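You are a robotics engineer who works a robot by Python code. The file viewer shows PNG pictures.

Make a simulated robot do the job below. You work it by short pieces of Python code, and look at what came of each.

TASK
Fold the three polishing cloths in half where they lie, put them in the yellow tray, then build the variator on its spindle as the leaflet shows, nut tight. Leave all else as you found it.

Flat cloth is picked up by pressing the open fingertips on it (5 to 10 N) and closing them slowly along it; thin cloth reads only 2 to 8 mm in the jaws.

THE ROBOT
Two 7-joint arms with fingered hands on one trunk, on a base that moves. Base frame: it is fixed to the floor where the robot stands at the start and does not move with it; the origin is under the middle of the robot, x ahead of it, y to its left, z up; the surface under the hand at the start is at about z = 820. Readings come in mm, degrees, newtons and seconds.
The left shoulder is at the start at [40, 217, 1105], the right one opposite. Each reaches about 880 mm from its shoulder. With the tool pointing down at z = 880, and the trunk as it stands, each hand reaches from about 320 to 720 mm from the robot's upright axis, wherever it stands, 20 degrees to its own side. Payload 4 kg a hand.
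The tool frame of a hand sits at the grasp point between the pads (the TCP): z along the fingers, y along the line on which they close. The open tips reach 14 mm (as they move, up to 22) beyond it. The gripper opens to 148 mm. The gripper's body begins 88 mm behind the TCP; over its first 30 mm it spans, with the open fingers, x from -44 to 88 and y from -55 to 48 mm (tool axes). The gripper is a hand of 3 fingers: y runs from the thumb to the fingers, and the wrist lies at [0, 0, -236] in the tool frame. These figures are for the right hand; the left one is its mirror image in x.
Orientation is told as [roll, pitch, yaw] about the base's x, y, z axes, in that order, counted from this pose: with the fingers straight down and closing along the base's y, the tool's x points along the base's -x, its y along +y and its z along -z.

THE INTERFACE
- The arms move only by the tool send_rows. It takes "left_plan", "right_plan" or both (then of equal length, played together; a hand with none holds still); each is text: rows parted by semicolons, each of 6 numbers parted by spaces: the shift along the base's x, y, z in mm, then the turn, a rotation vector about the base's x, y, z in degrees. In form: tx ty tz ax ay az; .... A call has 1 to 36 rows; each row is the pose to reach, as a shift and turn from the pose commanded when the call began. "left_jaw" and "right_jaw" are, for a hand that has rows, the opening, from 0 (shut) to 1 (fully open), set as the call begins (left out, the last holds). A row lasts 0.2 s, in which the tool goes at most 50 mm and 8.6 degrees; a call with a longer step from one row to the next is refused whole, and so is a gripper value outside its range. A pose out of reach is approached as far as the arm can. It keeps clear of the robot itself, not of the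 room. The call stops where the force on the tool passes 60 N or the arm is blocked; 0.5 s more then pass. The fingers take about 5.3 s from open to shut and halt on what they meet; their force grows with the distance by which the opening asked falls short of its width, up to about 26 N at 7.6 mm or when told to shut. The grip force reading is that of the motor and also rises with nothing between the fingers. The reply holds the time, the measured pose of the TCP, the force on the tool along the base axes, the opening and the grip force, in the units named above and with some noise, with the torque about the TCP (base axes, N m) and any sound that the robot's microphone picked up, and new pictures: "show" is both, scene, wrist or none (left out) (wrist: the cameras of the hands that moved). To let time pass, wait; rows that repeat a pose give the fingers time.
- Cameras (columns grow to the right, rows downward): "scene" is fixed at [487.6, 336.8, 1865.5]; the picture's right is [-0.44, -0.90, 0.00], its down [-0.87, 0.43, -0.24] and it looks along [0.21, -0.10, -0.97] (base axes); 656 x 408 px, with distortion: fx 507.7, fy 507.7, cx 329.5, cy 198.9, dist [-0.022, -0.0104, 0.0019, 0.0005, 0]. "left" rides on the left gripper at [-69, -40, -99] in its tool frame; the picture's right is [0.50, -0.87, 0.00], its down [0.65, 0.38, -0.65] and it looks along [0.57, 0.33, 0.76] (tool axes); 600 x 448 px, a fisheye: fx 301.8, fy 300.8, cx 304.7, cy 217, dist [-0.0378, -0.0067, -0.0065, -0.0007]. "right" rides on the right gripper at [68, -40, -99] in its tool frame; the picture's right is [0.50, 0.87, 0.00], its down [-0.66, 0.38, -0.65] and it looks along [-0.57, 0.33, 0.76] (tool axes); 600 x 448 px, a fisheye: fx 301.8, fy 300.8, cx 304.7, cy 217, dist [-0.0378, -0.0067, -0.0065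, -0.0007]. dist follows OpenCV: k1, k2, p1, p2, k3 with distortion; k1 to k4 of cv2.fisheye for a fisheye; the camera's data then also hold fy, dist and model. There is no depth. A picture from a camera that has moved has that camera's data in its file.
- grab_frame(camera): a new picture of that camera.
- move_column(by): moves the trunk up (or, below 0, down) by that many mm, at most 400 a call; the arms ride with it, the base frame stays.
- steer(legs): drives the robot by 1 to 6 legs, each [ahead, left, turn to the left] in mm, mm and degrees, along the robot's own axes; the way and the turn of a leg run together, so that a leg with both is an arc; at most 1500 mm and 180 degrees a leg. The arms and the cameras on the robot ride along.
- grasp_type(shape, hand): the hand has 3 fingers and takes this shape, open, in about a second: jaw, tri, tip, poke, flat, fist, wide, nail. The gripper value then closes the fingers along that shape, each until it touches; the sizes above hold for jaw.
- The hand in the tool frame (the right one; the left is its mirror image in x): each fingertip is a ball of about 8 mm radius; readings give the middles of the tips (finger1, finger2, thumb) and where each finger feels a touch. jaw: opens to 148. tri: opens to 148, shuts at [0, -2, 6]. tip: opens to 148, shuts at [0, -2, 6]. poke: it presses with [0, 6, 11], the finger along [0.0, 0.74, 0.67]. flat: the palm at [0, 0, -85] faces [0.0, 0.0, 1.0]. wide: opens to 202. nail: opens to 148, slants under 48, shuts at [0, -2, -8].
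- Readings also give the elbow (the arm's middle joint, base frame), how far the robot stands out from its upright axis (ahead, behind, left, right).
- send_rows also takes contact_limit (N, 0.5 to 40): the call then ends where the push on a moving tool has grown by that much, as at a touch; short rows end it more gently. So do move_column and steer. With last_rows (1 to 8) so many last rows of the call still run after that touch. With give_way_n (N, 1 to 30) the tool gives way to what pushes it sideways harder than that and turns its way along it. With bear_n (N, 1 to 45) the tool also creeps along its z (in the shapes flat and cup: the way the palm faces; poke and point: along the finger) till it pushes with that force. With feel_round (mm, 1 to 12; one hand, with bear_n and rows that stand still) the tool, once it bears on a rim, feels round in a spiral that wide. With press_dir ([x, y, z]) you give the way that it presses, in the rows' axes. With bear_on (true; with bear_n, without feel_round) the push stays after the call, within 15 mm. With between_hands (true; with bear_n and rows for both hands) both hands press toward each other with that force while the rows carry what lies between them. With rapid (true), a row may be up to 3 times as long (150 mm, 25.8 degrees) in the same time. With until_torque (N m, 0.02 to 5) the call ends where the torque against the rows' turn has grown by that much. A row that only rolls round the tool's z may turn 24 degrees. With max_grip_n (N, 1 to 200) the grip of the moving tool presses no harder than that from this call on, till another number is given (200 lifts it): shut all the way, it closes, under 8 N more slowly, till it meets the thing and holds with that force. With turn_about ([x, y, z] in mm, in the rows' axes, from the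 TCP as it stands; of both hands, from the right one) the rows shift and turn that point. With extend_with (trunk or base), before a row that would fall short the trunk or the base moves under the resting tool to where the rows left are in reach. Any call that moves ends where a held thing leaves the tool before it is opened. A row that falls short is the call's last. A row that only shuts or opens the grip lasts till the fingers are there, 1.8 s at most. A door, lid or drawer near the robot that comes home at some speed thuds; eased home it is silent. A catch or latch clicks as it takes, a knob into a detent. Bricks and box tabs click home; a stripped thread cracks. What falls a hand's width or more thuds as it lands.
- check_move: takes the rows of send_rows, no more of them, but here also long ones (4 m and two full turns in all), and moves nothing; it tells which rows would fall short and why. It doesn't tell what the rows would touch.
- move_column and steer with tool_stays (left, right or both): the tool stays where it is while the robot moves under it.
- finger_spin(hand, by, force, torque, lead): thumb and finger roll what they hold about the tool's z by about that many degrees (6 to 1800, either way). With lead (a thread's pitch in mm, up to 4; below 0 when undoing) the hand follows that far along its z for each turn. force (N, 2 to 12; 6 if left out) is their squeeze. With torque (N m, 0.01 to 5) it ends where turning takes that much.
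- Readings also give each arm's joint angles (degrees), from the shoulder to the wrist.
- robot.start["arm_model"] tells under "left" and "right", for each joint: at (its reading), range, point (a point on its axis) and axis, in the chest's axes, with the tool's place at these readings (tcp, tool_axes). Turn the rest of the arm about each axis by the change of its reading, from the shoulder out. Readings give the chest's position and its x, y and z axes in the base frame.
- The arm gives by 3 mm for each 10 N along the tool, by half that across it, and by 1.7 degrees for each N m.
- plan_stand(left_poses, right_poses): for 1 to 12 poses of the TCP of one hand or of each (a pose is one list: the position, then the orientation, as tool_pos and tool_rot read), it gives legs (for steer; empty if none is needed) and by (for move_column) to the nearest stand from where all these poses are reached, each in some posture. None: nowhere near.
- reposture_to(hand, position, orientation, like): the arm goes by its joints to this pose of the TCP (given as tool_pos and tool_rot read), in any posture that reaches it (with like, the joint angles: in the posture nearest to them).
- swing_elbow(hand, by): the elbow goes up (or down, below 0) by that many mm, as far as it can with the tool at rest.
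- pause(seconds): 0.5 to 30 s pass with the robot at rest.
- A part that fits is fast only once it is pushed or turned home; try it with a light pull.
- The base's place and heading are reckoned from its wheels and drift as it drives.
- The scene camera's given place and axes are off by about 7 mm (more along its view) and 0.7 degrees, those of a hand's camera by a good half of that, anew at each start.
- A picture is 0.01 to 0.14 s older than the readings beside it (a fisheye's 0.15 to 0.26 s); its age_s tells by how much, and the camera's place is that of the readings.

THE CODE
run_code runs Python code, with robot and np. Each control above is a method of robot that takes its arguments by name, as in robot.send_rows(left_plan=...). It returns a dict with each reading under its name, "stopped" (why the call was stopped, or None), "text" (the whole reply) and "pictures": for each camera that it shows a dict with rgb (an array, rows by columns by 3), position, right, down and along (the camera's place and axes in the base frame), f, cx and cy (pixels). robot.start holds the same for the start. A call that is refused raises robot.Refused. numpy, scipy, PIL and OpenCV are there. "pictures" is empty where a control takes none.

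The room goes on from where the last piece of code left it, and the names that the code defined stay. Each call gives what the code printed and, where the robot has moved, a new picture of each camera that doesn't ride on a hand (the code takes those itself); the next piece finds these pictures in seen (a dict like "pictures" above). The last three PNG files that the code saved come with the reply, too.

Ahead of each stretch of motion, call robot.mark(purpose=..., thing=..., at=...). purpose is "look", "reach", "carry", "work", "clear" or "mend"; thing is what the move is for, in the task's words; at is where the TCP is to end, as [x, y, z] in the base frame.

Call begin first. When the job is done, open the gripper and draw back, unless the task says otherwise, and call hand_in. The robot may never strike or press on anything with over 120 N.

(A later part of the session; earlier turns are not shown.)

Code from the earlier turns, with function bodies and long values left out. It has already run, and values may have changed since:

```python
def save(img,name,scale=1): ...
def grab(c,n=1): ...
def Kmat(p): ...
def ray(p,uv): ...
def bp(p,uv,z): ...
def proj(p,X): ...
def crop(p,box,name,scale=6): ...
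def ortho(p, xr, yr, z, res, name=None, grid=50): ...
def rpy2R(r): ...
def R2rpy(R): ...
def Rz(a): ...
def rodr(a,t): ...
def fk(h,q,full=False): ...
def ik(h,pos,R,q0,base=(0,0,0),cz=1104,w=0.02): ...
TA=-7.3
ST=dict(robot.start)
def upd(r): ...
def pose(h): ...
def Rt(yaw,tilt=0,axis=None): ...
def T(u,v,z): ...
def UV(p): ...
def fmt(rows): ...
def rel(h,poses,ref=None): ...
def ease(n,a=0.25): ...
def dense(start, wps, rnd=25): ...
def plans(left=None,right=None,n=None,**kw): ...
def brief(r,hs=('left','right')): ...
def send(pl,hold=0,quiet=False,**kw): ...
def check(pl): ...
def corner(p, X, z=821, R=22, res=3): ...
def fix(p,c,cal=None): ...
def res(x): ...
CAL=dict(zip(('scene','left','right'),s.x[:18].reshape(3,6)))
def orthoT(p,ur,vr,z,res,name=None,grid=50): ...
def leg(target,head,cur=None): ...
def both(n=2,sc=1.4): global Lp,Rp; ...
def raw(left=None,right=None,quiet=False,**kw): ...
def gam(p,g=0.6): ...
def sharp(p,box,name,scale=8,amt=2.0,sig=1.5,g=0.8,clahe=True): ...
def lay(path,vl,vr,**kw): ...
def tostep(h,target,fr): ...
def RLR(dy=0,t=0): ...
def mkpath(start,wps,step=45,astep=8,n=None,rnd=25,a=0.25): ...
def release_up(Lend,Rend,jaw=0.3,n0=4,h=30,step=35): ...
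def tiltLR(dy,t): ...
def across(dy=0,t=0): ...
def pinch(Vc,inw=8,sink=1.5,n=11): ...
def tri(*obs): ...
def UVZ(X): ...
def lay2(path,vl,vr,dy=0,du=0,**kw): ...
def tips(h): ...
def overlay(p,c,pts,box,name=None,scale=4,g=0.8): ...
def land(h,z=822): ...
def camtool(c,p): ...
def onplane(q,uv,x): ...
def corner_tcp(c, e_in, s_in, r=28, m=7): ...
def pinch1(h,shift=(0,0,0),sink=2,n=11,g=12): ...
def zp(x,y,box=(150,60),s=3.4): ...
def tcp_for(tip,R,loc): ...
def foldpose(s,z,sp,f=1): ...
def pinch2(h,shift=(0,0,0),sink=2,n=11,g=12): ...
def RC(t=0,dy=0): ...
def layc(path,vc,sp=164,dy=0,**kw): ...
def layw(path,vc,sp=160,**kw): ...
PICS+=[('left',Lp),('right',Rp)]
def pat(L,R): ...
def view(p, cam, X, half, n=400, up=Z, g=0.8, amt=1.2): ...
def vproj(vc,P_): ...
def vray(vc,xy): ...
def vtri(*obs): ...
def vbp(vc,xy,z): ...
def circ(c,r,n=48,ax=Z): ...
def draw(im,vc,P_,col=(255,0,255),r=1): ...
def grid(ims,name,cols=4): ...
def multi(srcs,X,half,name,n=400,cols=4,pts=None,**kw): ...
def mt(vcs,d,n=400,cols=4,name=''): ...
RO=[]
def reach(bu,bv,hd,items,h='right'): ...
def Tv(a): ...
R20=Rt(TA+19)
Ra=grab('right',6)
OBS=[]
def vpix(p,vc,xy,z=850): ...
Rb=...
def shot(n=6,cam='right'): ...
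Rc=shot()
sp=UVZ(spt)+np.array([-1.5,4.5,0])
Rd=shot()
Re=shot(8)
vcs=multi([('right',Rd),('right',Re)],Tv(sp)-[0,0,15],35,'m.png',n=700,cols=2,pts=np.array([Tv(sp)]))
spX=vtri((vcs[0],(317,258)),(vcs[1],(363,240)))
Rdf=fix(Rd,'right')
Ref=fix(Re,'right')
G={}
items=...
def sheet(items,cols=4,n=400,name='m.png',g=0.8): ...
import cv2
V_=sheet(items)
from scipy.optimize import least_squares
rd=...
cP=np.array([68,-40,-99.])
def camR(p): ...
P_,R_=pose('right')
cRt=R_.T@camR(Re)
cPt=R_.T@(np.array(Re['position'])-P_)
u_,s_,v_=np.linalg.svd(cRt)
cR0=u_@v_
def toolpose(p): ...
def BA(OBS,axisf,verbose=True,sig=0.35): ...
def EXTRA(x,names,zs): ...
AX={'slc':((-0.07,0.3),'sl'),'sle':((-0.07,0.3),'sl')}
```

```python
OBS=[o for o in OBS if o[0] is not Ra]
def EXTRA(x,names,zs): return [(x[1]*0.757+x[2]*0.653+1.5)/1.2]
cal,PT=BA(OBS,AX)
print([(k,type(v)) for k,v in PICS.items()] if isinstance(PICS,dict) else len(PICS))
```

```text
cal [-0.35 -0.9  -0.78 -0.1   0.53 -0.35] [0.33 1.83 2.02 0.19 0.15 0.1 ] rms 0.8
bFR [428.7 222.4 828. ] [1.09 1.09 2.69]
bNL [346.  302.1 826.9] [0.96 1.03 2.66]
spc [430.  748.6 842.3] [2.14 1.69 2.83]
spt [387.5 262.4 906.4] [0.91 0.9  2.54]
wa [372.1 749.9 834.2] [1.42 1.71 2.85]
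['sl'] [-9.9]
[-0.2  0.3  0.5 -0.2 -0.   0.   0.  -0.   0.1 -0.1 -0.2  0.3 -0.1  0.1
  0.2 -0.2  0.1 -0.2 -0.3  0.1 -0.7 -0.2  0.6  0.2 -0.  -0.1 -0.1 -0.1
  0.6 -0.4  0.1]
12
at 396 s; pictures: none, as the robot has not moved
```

```python
CAL_old=dict(CAL); CAL['right']=cal.copy()
SP=np.array([387.5,262.3])
pl=plans(right=[(T(SP[0],SP[1],938),R20),(T(SP[0],SP[1],933),R20)],step=10)
r=send(pl)
Rg=shot(6)
im,vc=view(Rg,'right',T(SP[0],SP[1],900),25,700)
for z in (906.4,890,880,860): draw(im,vc,circ(T(SP[0],SP[1],z),6))
P_,R_=pose('right')
draw(im,vc,circ(P_+R_@np.array([0,0,21.6]),9.5),(0,255,255))
save(im,'m.png')
```

```text
t 397.5 stopped None
  right [822.9, 158.9, 932.7] [0.0, 0.0, 11.8] F [0.3, -0.5, -0.4] T [0.07, 0.03, -0.01] open 16.2 grip 10.6 q [110.9, 84.6, -100.9, 78.5, -133.6, 124.3, 50.6]
  extra {'right_touch': [[8.6, 4.3, 4.6], [-9.1, 4.7, 6.1], [-1.1, -10.5, 4.1]], "right joints allow a turn about the tool's z of": [120.0, -220.0]}
at 398 s; pictures: scene, m.png
```

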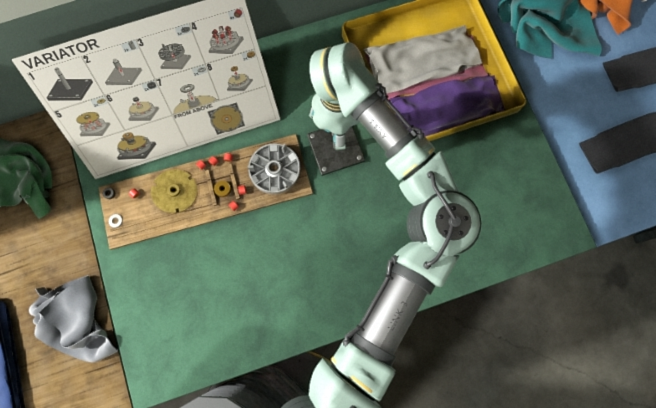

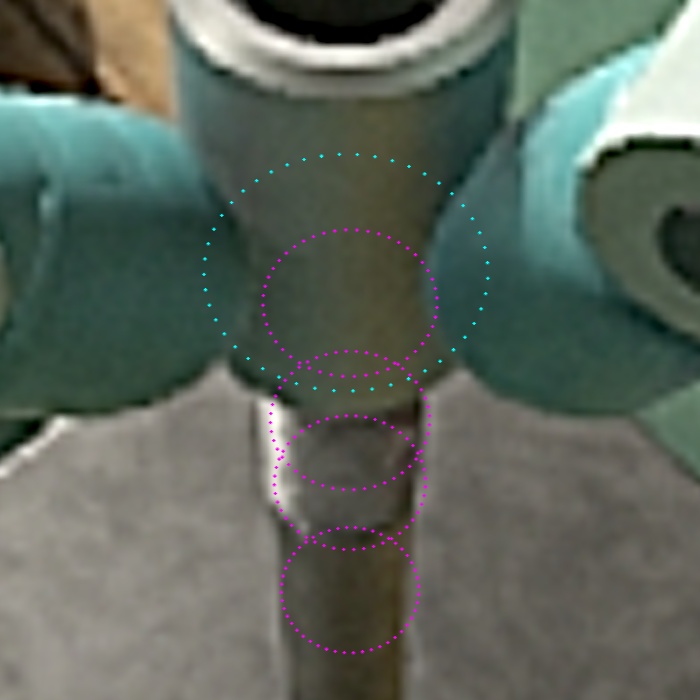

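```python
r=raw(right=[(0,0,-z) for z in (3,6,9,12,16,20)],contact_limit=4)
print(UVZ(pose('right')[0]),r['right_fingertips'])
```

```text
t 399.2 stopped None
  right [822.9, 158.8, 913.2] [0.0, 0.0, 11.8] F [-0.1, 0.6, -0.2] T [-0.08, -0.03, 0.0] open 16.2 grip 10.7 q [107.8, 85.1, -101.0, 79.1, -130.3, 119.3, 53.6]
  extra {'right_touch': [[8.5, 3.8, 4.5], [-8.5, 3.7, 5.2], [-0.8, -10.0, 4.6]], "right joints allow a turn about the tool's z of": [120.0, -220.0]}
[387.1 262.1 913.2] [[13.3, 7.0, 4.9], [-12.7, 6.9, 6.7], [0.3, -15.0, 5.0]]
at 399 s; pictures: scene
```

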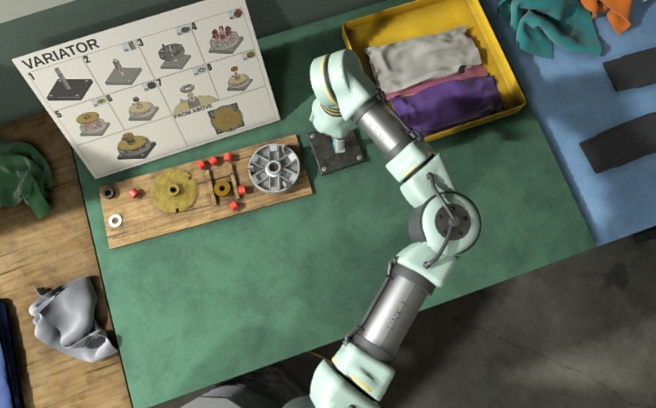

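```python
r=raw(right=[(0,0,-z) for z in (10,20,30,40,50,56,59,61,63,65,67,69,71)],contact_limit=5)
print(UVZ(pose('right')[0]),r['right_fingertips'])
Rh=shot(6); save(Rh['rgb'][60:330,150:460],'r.png',3)
```

```text
t 403.0 stopped stopped in row 11 (right hand): the force on the tool changed by as much as was asked; the commanded pose now lies on the row's line, as far along as the tool got
  right [823.7, 159.3, 851.9] [0.0, 0.0, 11.8] F [-0.1, -0.3, 0.2] T [0.01, 0.03, -0.01] open 16.7 grip 14.3 q [98.4, 85.4, -102.3, 79.4, -121.3, 104.0, 61.6]
  extra {'right_touch': [[8.8, 4.8, 5.1], [-8.9, 3.6, 5.9], [-1.2, -10.3, 5.0]], "right joints allow a turn about the tool's z of": [110.0, -230.0], 'stopped in row 11 (right hand)': "the force on the tool changed by as much as was asked; the commanded pose now lies on the row's line, as far along as the tool got"}
[387.8 262.7 851.9] [[13.3, 7.0, 4.9], [-12.7, 6.9, 6.7], [0.3, -15.0, 5.0]]
at 403 s; pictures: scene, r.png
```

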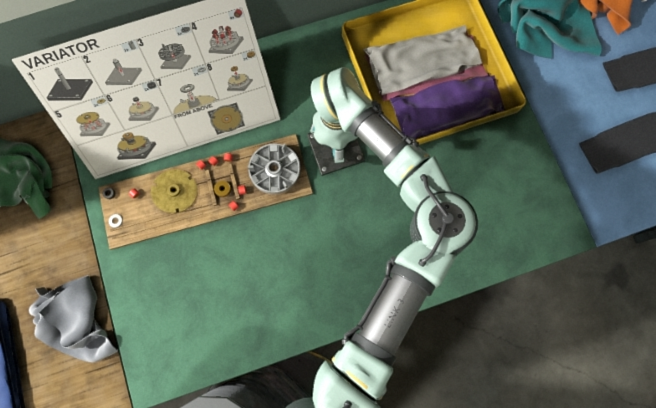

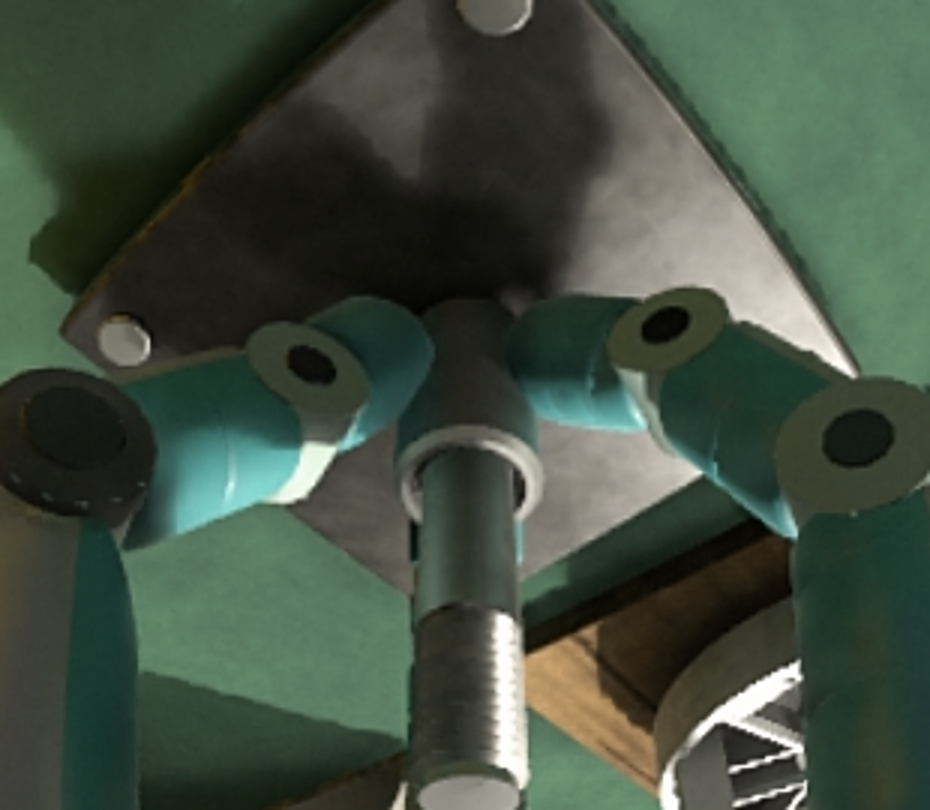

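```python
Rdf=fix(Rd,'right')
hubX=bp(Rdf,[o for o in OBS if o[1]=='hub'][0][2],855.4); print(UVZ(hubX))
Sx=grab('scene',8)
im,vc=view(Rd,'right',hubX-[0,0,8],62,1000,amt=1.0,g=1.0)
save(im,'m.png')
orthoT(Rdf,(310,440),(340,470),850,7,'o1.png',20)
```

```text
[375.5 404.1 855.4]
at 403 s; pictures: m.png, o1.png
```

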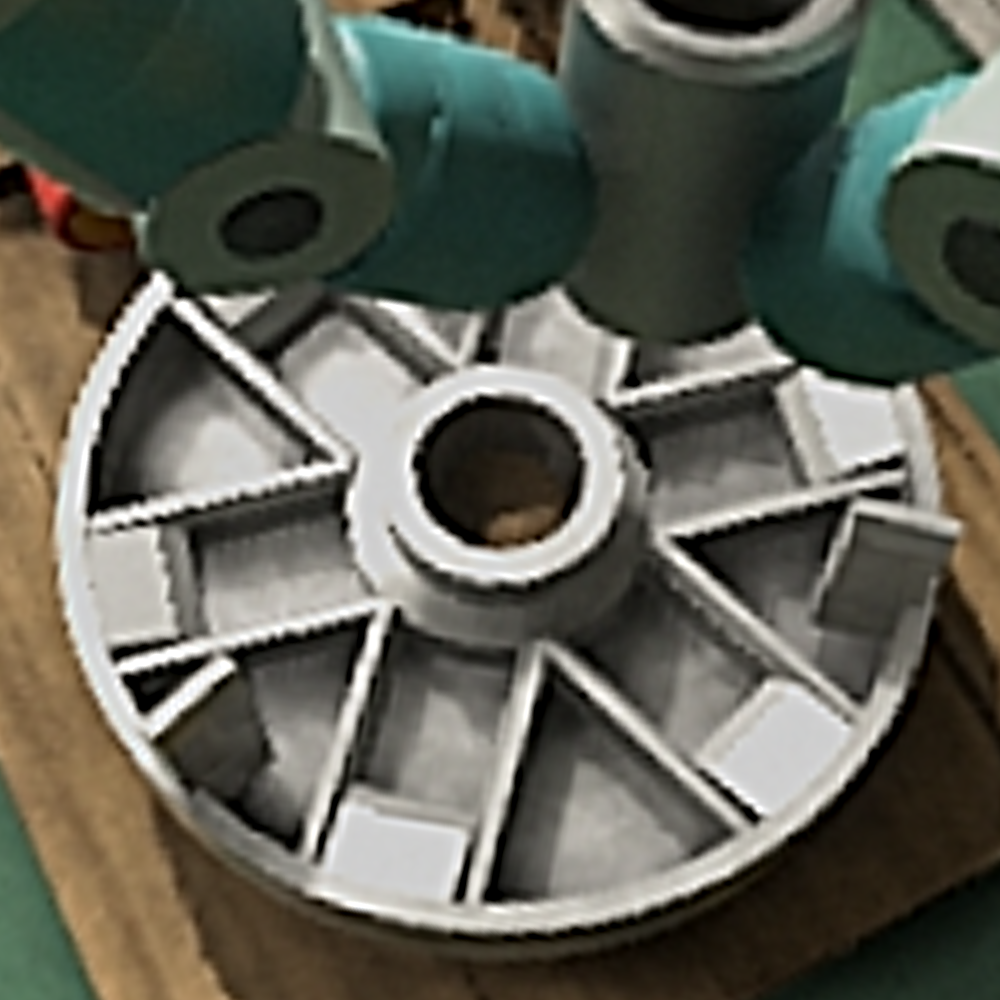

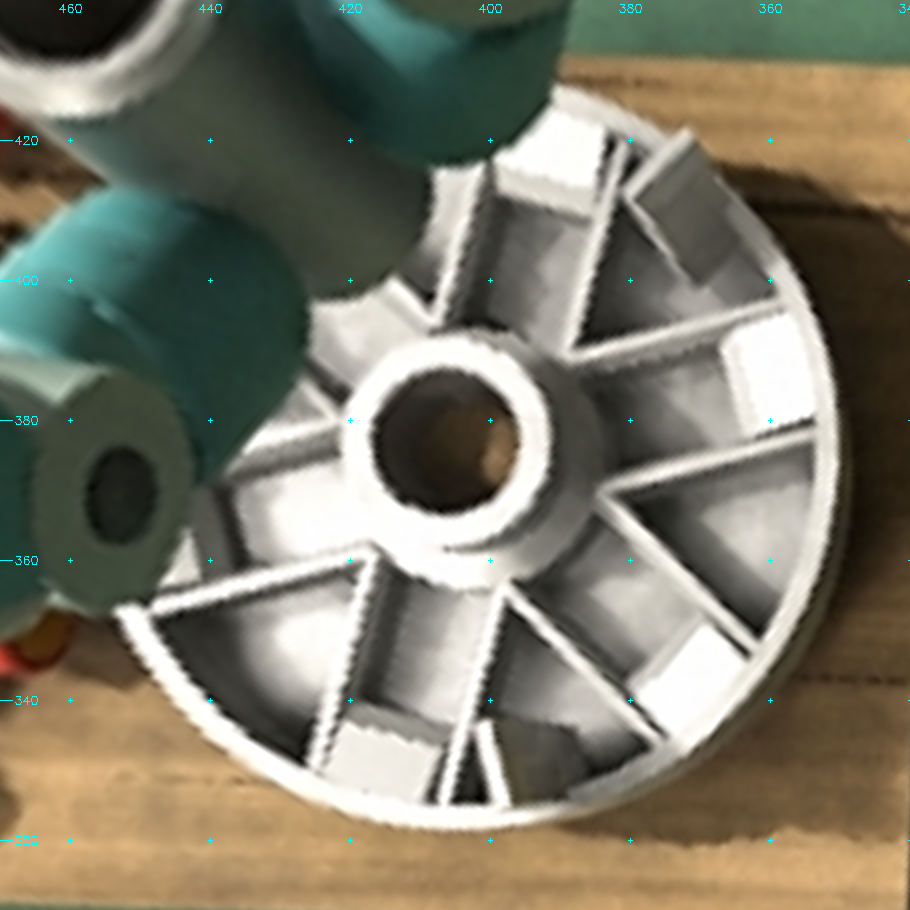

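```python
SPT=np.array([387.6,262.5])
robot.mark(purpose='clear',thing='sleeve',at=list(map(float,T(SPT[0],SPT[1],930))))
r=raw(right=[(0,0,0),(0,0,0),(0,0,4),(0,0,20),(0,0,45),(0,0,70),(0,0,80)],right_jaw=132/148)
PU=UVZ(hubX)[:2]
R5=Rt(TA+8)
if not r['stopped']:
    robot.mark(purpose='reach',thing='pulley',at=list(map(float,T(PU[0],PU[1],848))))
    pl=plans(right=[(T(382,330,932),Rt(TA+14)),(T(PU[0],PU[1],905),R5)],step=25)
    r=send(pl,right_jaw=132/148)
    Ri=shot(8); save(Ri['rgb'],'r.png',1.6)
    print(r['right_fingertips'])
```

```text
t 406.5 stopped None
  right [822.5, 159.0, 931.1] [0.0, 0.0, 11.8] F [0.2, -0.4, -0.9] T [0.05, 0.01, 0.0] open 130.5 grip 0.0 q [107.4, 84.8, -97.3, 78.6, -133.9, 124.4, 50.6]
  extra {"right joints allow a turn about the tool's z of": [120.0, -220.0]}
t 408.7 stopped None
  right [829.9, 301.2, 905.3] [0.0, 0.1, 0.6] F [0.6, -0.4, -0.1] T [0.05, 0.08, -0.02] open 130.5 grip 0.0 q [100.5, 75.8, -96.0, 93.2, -125.4, 115.1, 90.7]
  extra {"right joints allow a turn about the tool's z of": [80.0, -270.0]}
[[64.2, 36.8, 6.0], [-63.8, 36.9, 6.1], [-0.6, -73.4, 6.2]]
at 409 s; pictures: scene, r.png
```

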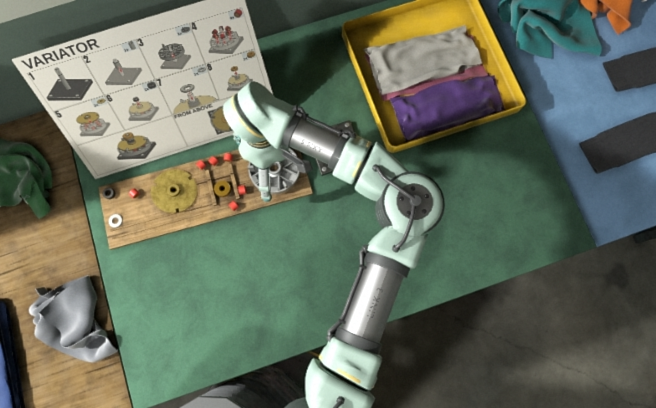

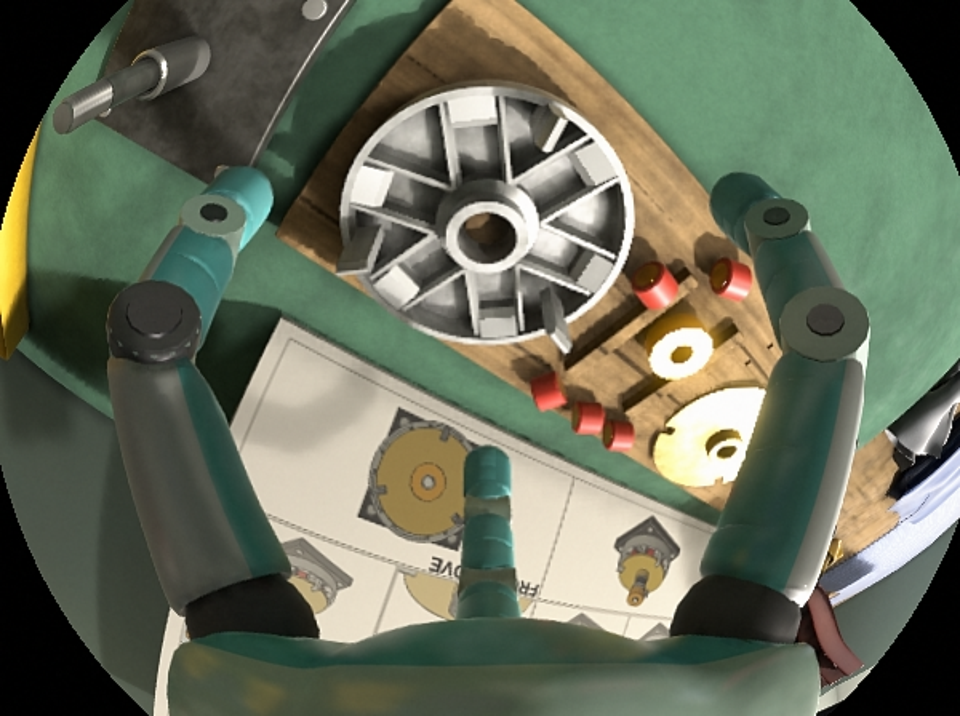

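```python
items=[(Ri,'hub',hubX,20),(Ri,'spt',T(387.6,262.5,906.4),12),(Ri,'bNL',PT['bNL'],10),(Ri,'slt',T(387.6,262.5,860),14),(Ri,'nut',T(368.2,520.7,842),22),(Ri,'rp',T(396.9,618.4,844.2),22),(Rg,'bNR',G['bNR'],10),(Rg,'bFR',PT['bFR'],10),(Rh,'bNR',G['bNR'],10),(Rh,'bFR',PT['bFR'],10),(Rg,'bNL',PT['bNL'],10),(Rh,'spt',T(387.6,262.5,906.4),12)]
V_=sheet(items)
im,vc=view(Ri,'right',hubX-[0,0,8],62,1000,amt=1.0,g=1.0)
draw(im,vc,circ(hubX-[0,0,5.4],53,120));draw(im,vc,circ(hubX,13,60))
save(im,'o1.png')
```

```text
at 409 s; pictures: m.png, o1.png
```

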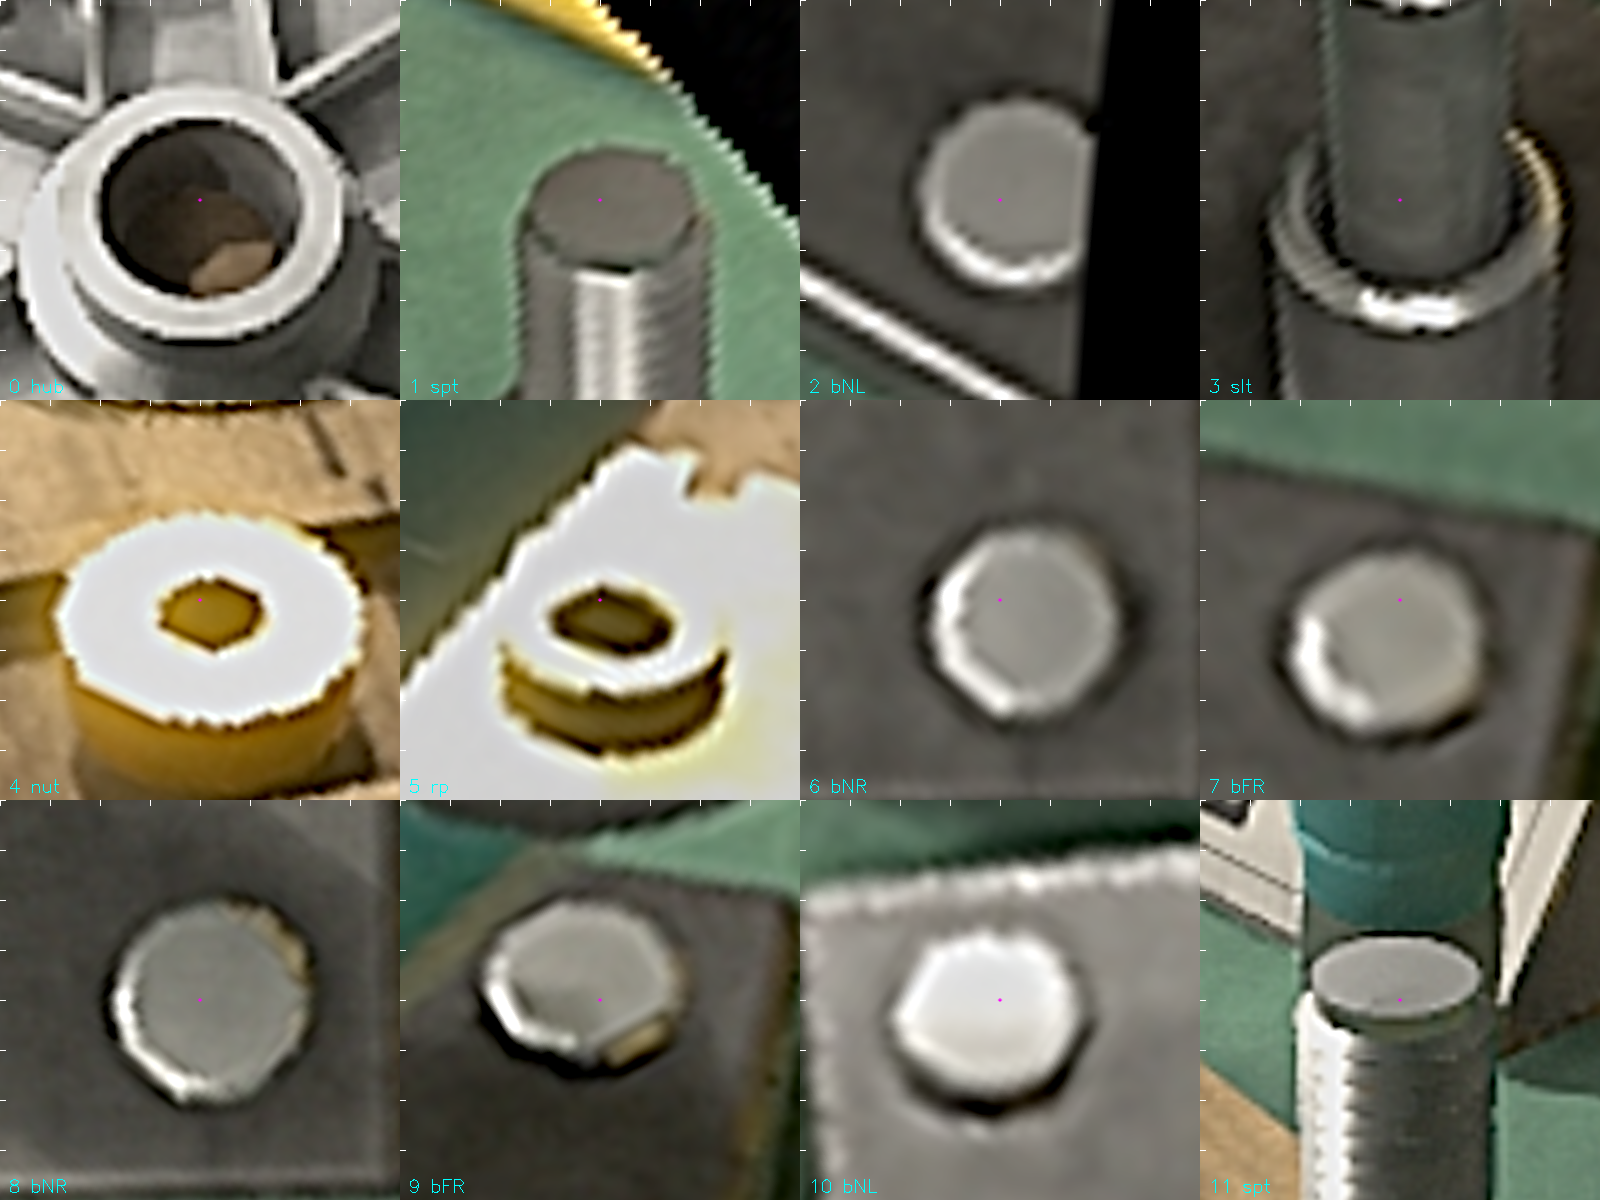

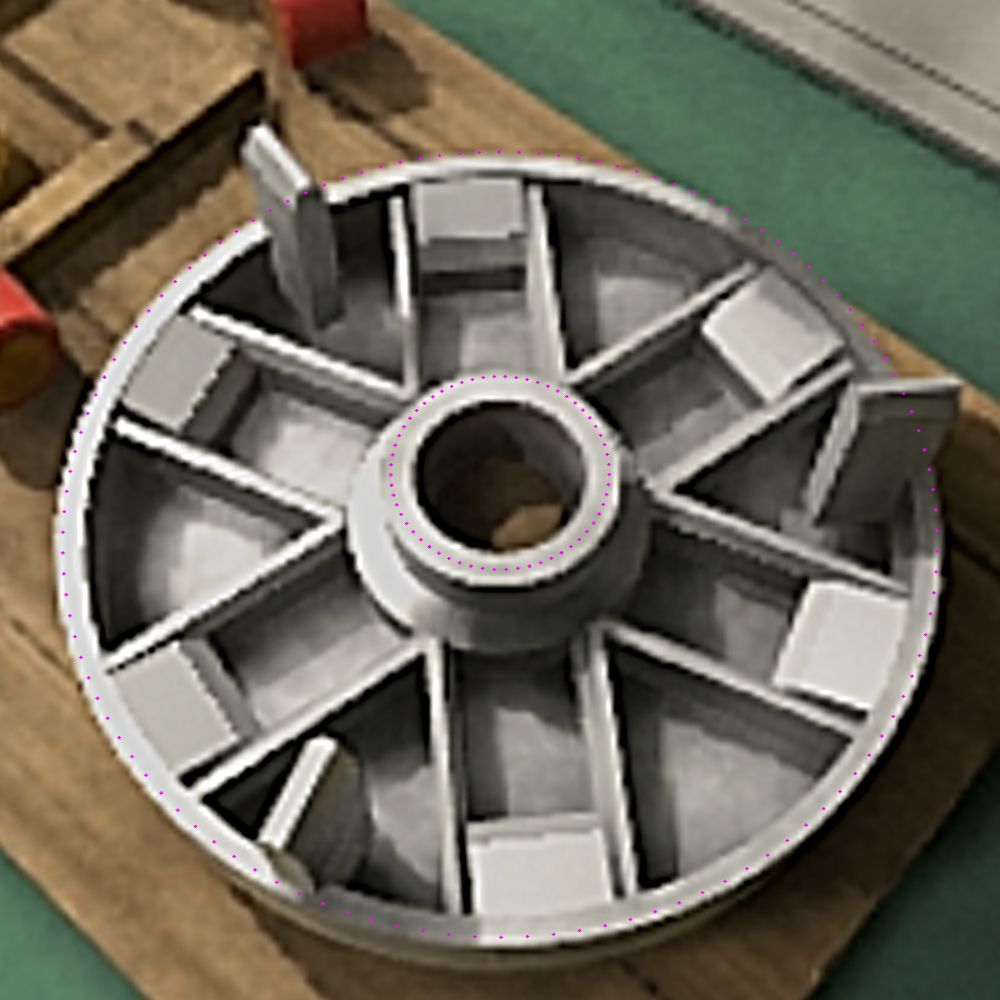

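```python
rd=[(201,208),(213,207),(216,190),None,(210,215),(212,221),(226,222),(186,240),(212,202),(181,180),(186,208),(196,178)]
for (p,k,X,h),vc,xy in zip(items,V_,rd):
    if xy: OBS.append((p,k,vpix(p,vc,xy)))
def EXTRA(x,names,zs):
    i=names.index('spt'); return list((x[6+3*i:8+3*i]-T(387.6,262.5,0)[:2])/0.6)+[(x[1]*0.757+x[2]*0.653+1.5)/2]
cal,PT=BA(OBS,AX,sig=0.5)
```

```text
cal [-0.04  0.54 -0.51  0.07  0.4  -0.46] [0.25 1.7  1.94 0.14 0.1  0.05] rms 1.21
bFR [427.4 223.1 832. ] [0.71 0.44 2.63]
bNL [346.4 301.9 828. ] [0.51 0.45 2.58]
bNR [346.5 219.6 847.7] [0.65 0.72 5.26]
hub [376.2 404.3 854.8] [1.03 0.81 3.55]
nut [369.6 519.1 841.2] [0.64 0.71 2.56]
rp [398.8 617.2 841.8] [0.75 0.71 2.63]
spc [429.6 748.3 843.7] [1.92 1.31 2.96]
spt [387.5 263.  908.4] [0.41 0.38 2.51]
wa [372.1 749.4 835.8] [1.06 1.28 2.93]
['sl'] [-11.5]
[-0.3  0.4  0.7 -0.3  0.1 -0.1  0.1 -0.1 -0.2 -0.5  0.9  0.8 -0.  -0.8
 -0.2 -0.9  0.1 -0.2  1.5  0.   0.9 -0.4 -0.1 -0.6  0.1 -0.2 -0.4  0.2
 -0.7 -0.2  0.6  0.2  0.2  0.5 -1.3  1.1  0.3  0.3 -0.1  0.1 -0.1  0.2
 -0.6  0.2 -1.   2.2 -0.1  0.1 -0.2 -1.1 -0.3  0.5  0.1 -1.2 -0.   0.1
 -0.1  0.1  0.7 -0.8 -0.   0.5  0.4]
at 409 s; pictures: none, as the robot has not moved
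```

```python
CAL['right']=(CAL['right']+cal)/2
PU=np.array([375.8,404.2])
pl=plans(right=[(T(PU[0],PU[1],868),R5),(T(PU[0],PU[1],848.5),R5)],step=14)
r=send(pl,right_jaw=122/148)
if not r['stopped']:
    Rj=shot(6); save(Rj['rgb'],'r.png',1.6)
```

```text
t 410.2 stopped None
  right [830.1, 301.7, 848.4] [0.0, 0.2, 0.6] F [0.2, -0.1, -0.3] T [0.0, 0.04, -0.01] open 120.3 grip 0.0 q [91.7, 75.9, -95.4, 93.5, -122.5, 104.1, 96.3]
  extra {"right joints allow a turn about the tool's z of": [80.0, -270.0]}
at 410 s; pictures: scene, r.png
```

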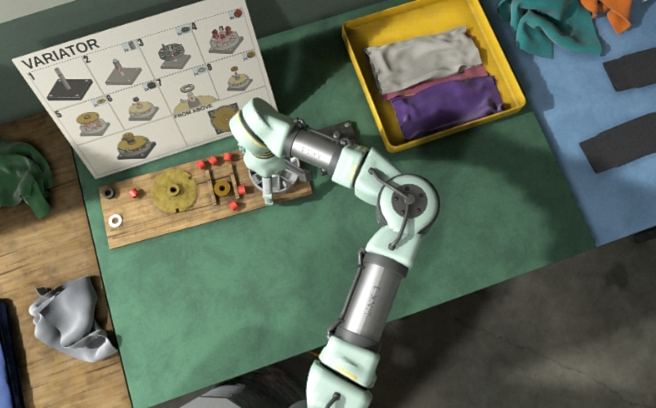

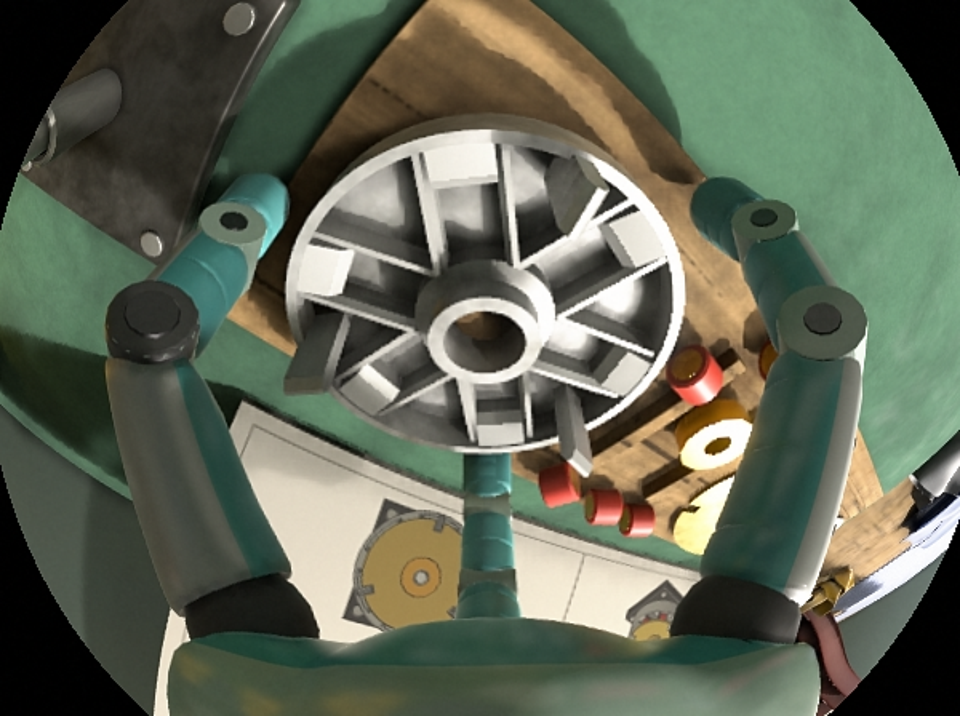

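```python
r=raw(right=[(0.5,-0.8,0)]*4,right_jaw=0,max_grip_n=20)
print(r['right_fingertips'],UVZ(pose('right')[0]))
Rk=shot(6); save(Rk['rgb'],'r.png',1.6)
```

```text
t 412.0 stopped None
  right [830.7, 300.7, 848.6] [0.0, 0.2, 0.7] F [0.6, 0.6, -0.6] T [0.0, 0.08, 0.0] open 98.3 grip 19.8 q [91.7, 75.9, -95.4, 93.3, -122.5, 104.2, 96.1]
  extra {'left_mean force': [3.3, 4.7, 2.1], 'right_mean force': [0.5, 0.27, -0.45], 'right_touch': [[45.2, 26.9, 6.3], [-46.5, 24.8, 5.4], [1.5, -53.8, 6.3]], "right joints allow a turn about the tool's z of": [80.0, -270.0]}
[[49.4, 29.0, 6.2], [-50.3, 28.0, 6.2], [0.1, -58.2, 5.7]] [376.8 403.8 848.6]
at 412 s; pictures: scene, r.png
```

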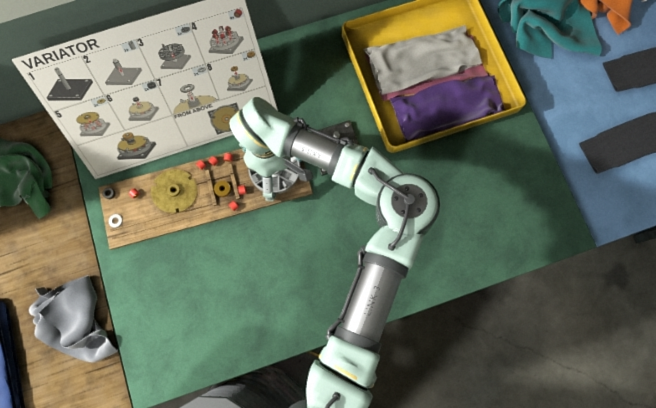

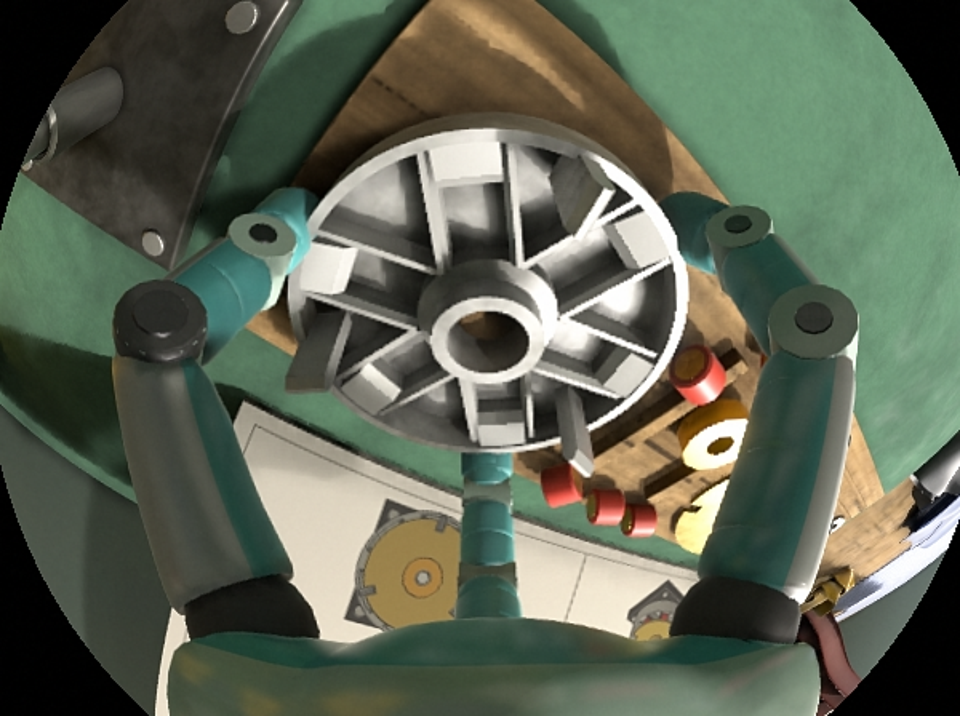

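```python
robot.mark(purpose='carry',thing='pulley',at=list(map(float,T(SPT[0],SPT[1],852))))
p0=UVZ(pose('right')[0]); Rm=Rt(TA-7.5)
pl=plans(right=[(T(p0[0],p0[1],870),R5),(T(p0[0]+1,p0[1]-10,930),Rt(TA+4)),(T(382,335,945),Rt(TA-1)),(T(SPT[0],SPT[1],942),Rm)],step=22)
r=send(pl)
print(r['right_fingertips'],UVZ(pose('right')[0]))
Rl=shot(6); save(Rl['rgb'],'r.png',1.6)
```

```text
t 415.0 stopped None
  right [823.3, 158.1, 941.8] [-0.2, -0.1, -14.7] F [1.1, 0.1, -3.6] T [0.01, 0.17, 0.01] open 97.7 grip 19.8 q [106.9, 84.3, -94.5, 78.1, -137.0, 128.1, 74.6]
  extra {'right_touch': [[44.6, 25.9, 5.8], [-45.0, 25.1, 5.8], [0.4, -52.6, 5.6]], "right joints allow a turn about the tool's z of": [100.0, -250.0]}
[[50.1, 27.7, 6.0], [-48.7, 28.5, 6.3], [0.1, -58.2, 5.7]] [387.5 261.4 941.8]
at 415 s; pictures: scene, r.png
```

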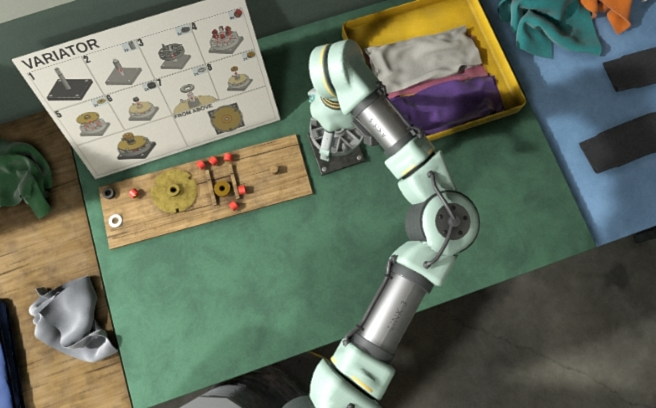

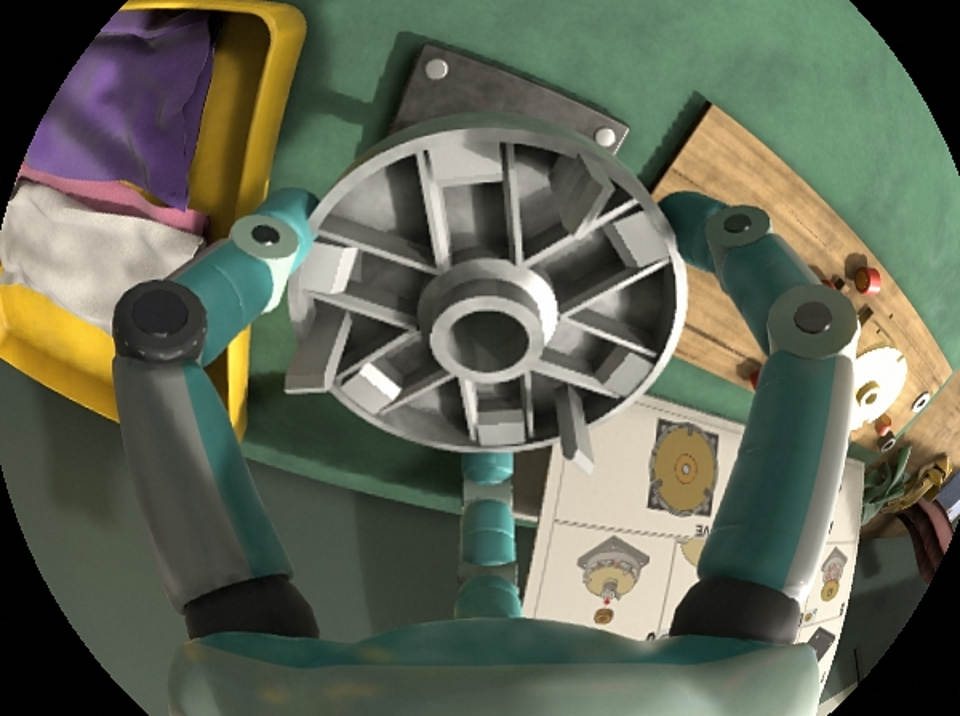

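```python
pl=plans(right=[(T(SPT[0],SPT[1],930),Rm),(T(SPT[0],SPT[1],901),Rm)],step=8)
r=send(pl,contact_limit=5)
print(UVZ(pose('right')[0]))
Rl=shot(6)
im,vc=view(Rl,'right',T(SPT[0],SPT[1],907.5),22,800)
draw(im,vc,circ(T(SPT[0],SPT[1],907.5),5));draw(im,vc,circ(T(SPT[0],SPT[1],907.5),10));save(im,'m.png')
```

```text
t 417.3 stopped None
  right [823.9, 159.7, 900.6] [0.3, -0.1, -14.7] F [-0.4, -0.1, -2.4] T [0.03, -0.03, 0.0] open 97.7 grip 20.0 q [100.2, 85.4, -94.6, 79.4, -129.3, 117.0, 81.5]
  extra {'right_touch': [[44.9, 25.5, 6.6], [-45.5, 25.3, 5.8], [0.8, -53.0, 6.1]], "right joints allow a turn about the tool's z of": [90.0, -250.0]}
[387.9 263.1 900.6]
at 417 s; pictures: scene, m.png
```

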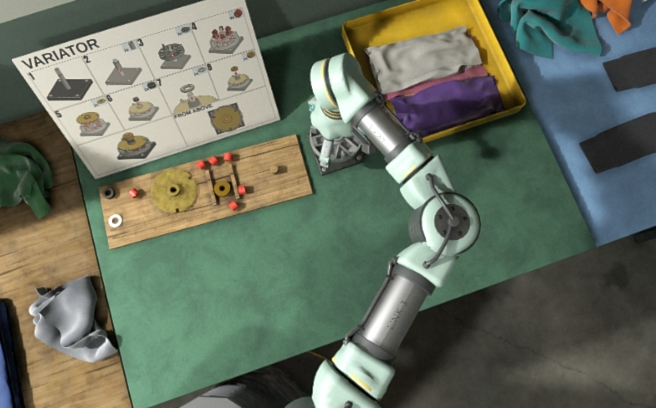

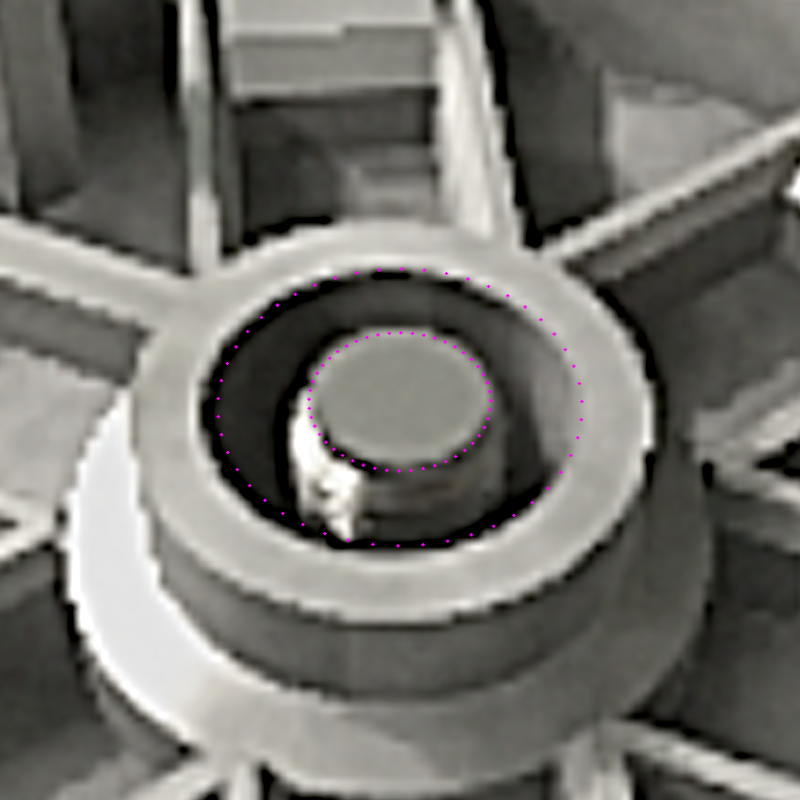

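```python
r=raw(right=[(0.1,-0.5,-z) for z in (8,15,18,21,24,30,38,44,47,50,53,56)],contact_limit=6)
print(UVZ(pose('right')[0]))
Rm_=shot(6); save(Rm_['rgb'],'r.png',1.6)
```

```text
t 420.7 stopped stopped in row 12 (right hand): the force on the tool changed by as much as was asked; the commanded pose now lies on the row's line, as far along as the tool got
  right [824.3, 159.3, 852.9] [0.2, 0.0, -14.7] F [0.0, 0.1, -2.6] T [-0.03, 0.02, 0.01] open 97.7 grip 20.3 q [92.9, 85.5, -95.8, 79.3, -122.3, 105.2, 87.4]
  extra {'right_touch': [[44.2, 25.6, 6.4], [-44.8, 25.1, 5.0], [1.5, -52.9, 6.1]], "right joints allow a turn about the tool's z of": [80.0, -260.0], 'stopped in row 12 (right hand)': "the force on the tool changed by as much as was asked; the commanded pose now lies on the row's line, as far along as the tool got"}
[388.4 262.7 852.9]
at 421 s; pictures: scene, r.png
```

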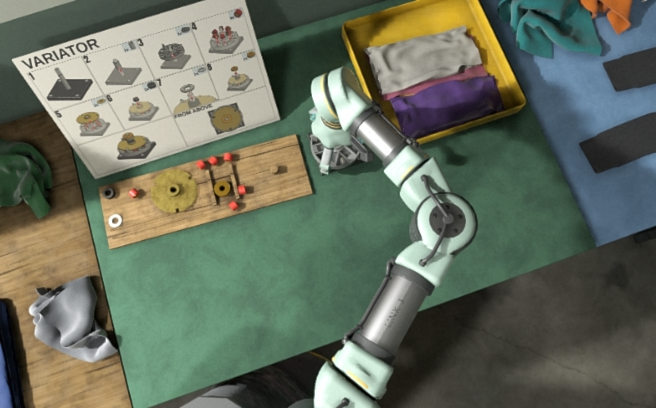

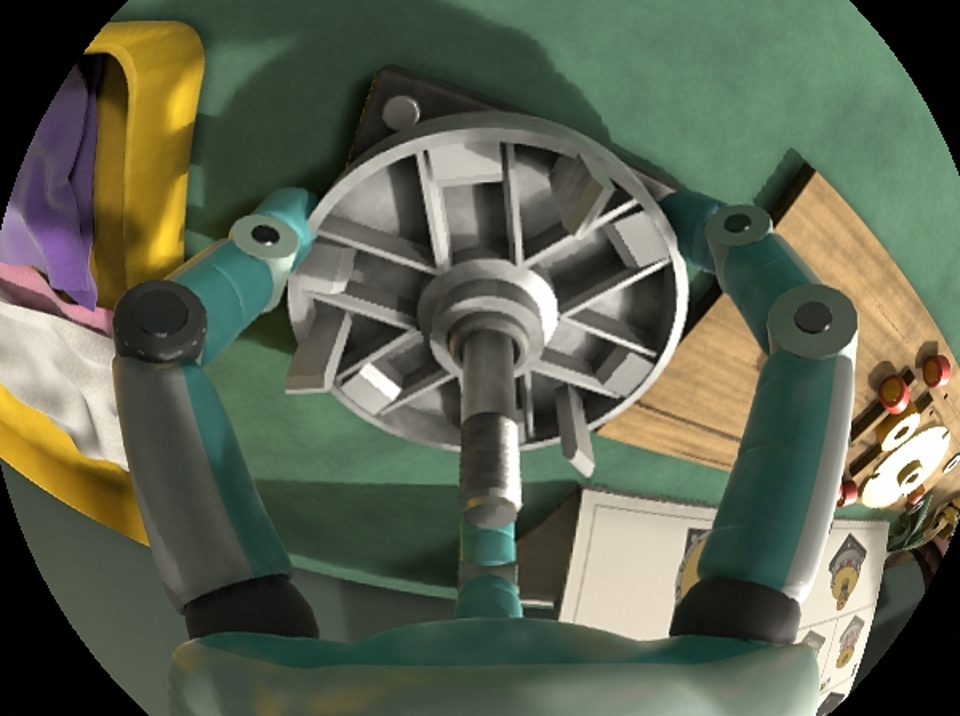

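```python
ROg=[UVZ(x)+np.array([-1,4.5,0]) for x in RO]
for x in ROg: x[2]=835.5
items=[(Ri,'r0',Tv(ROg[0]),20),(Ri,'r1',Tv(ROg[1]),20),(Ri,'r2',Tv(ROg[2]),20),(Ri,'r3',Tv(ROg[3]),20),
(Rd,'r0',Tv(ROg[0]),20),(Rk,'r1',Tv(ROg[1]),20),(Rk,'r2',Tv(ROg[2]),20),(Ri,'r4',Tv(ROg[4]),20),
(Rc,'r5',Tv(ROg[5]),20),(Rb,'r5',Tv(ROg[5]),20),(Ra,'r4',Tv(ROg[4]),20),(Ra,'r3',Tv(ROg[3]),20)]
V_=sheet(items)
Sx=grab('scene',10); Sf=fix(Sx,'scene')
orthoT(Sf,(290,470),(440,790),835,4,'o2.png',20)
```

```text
at 421 s; pictures: m.png, o2.png
```

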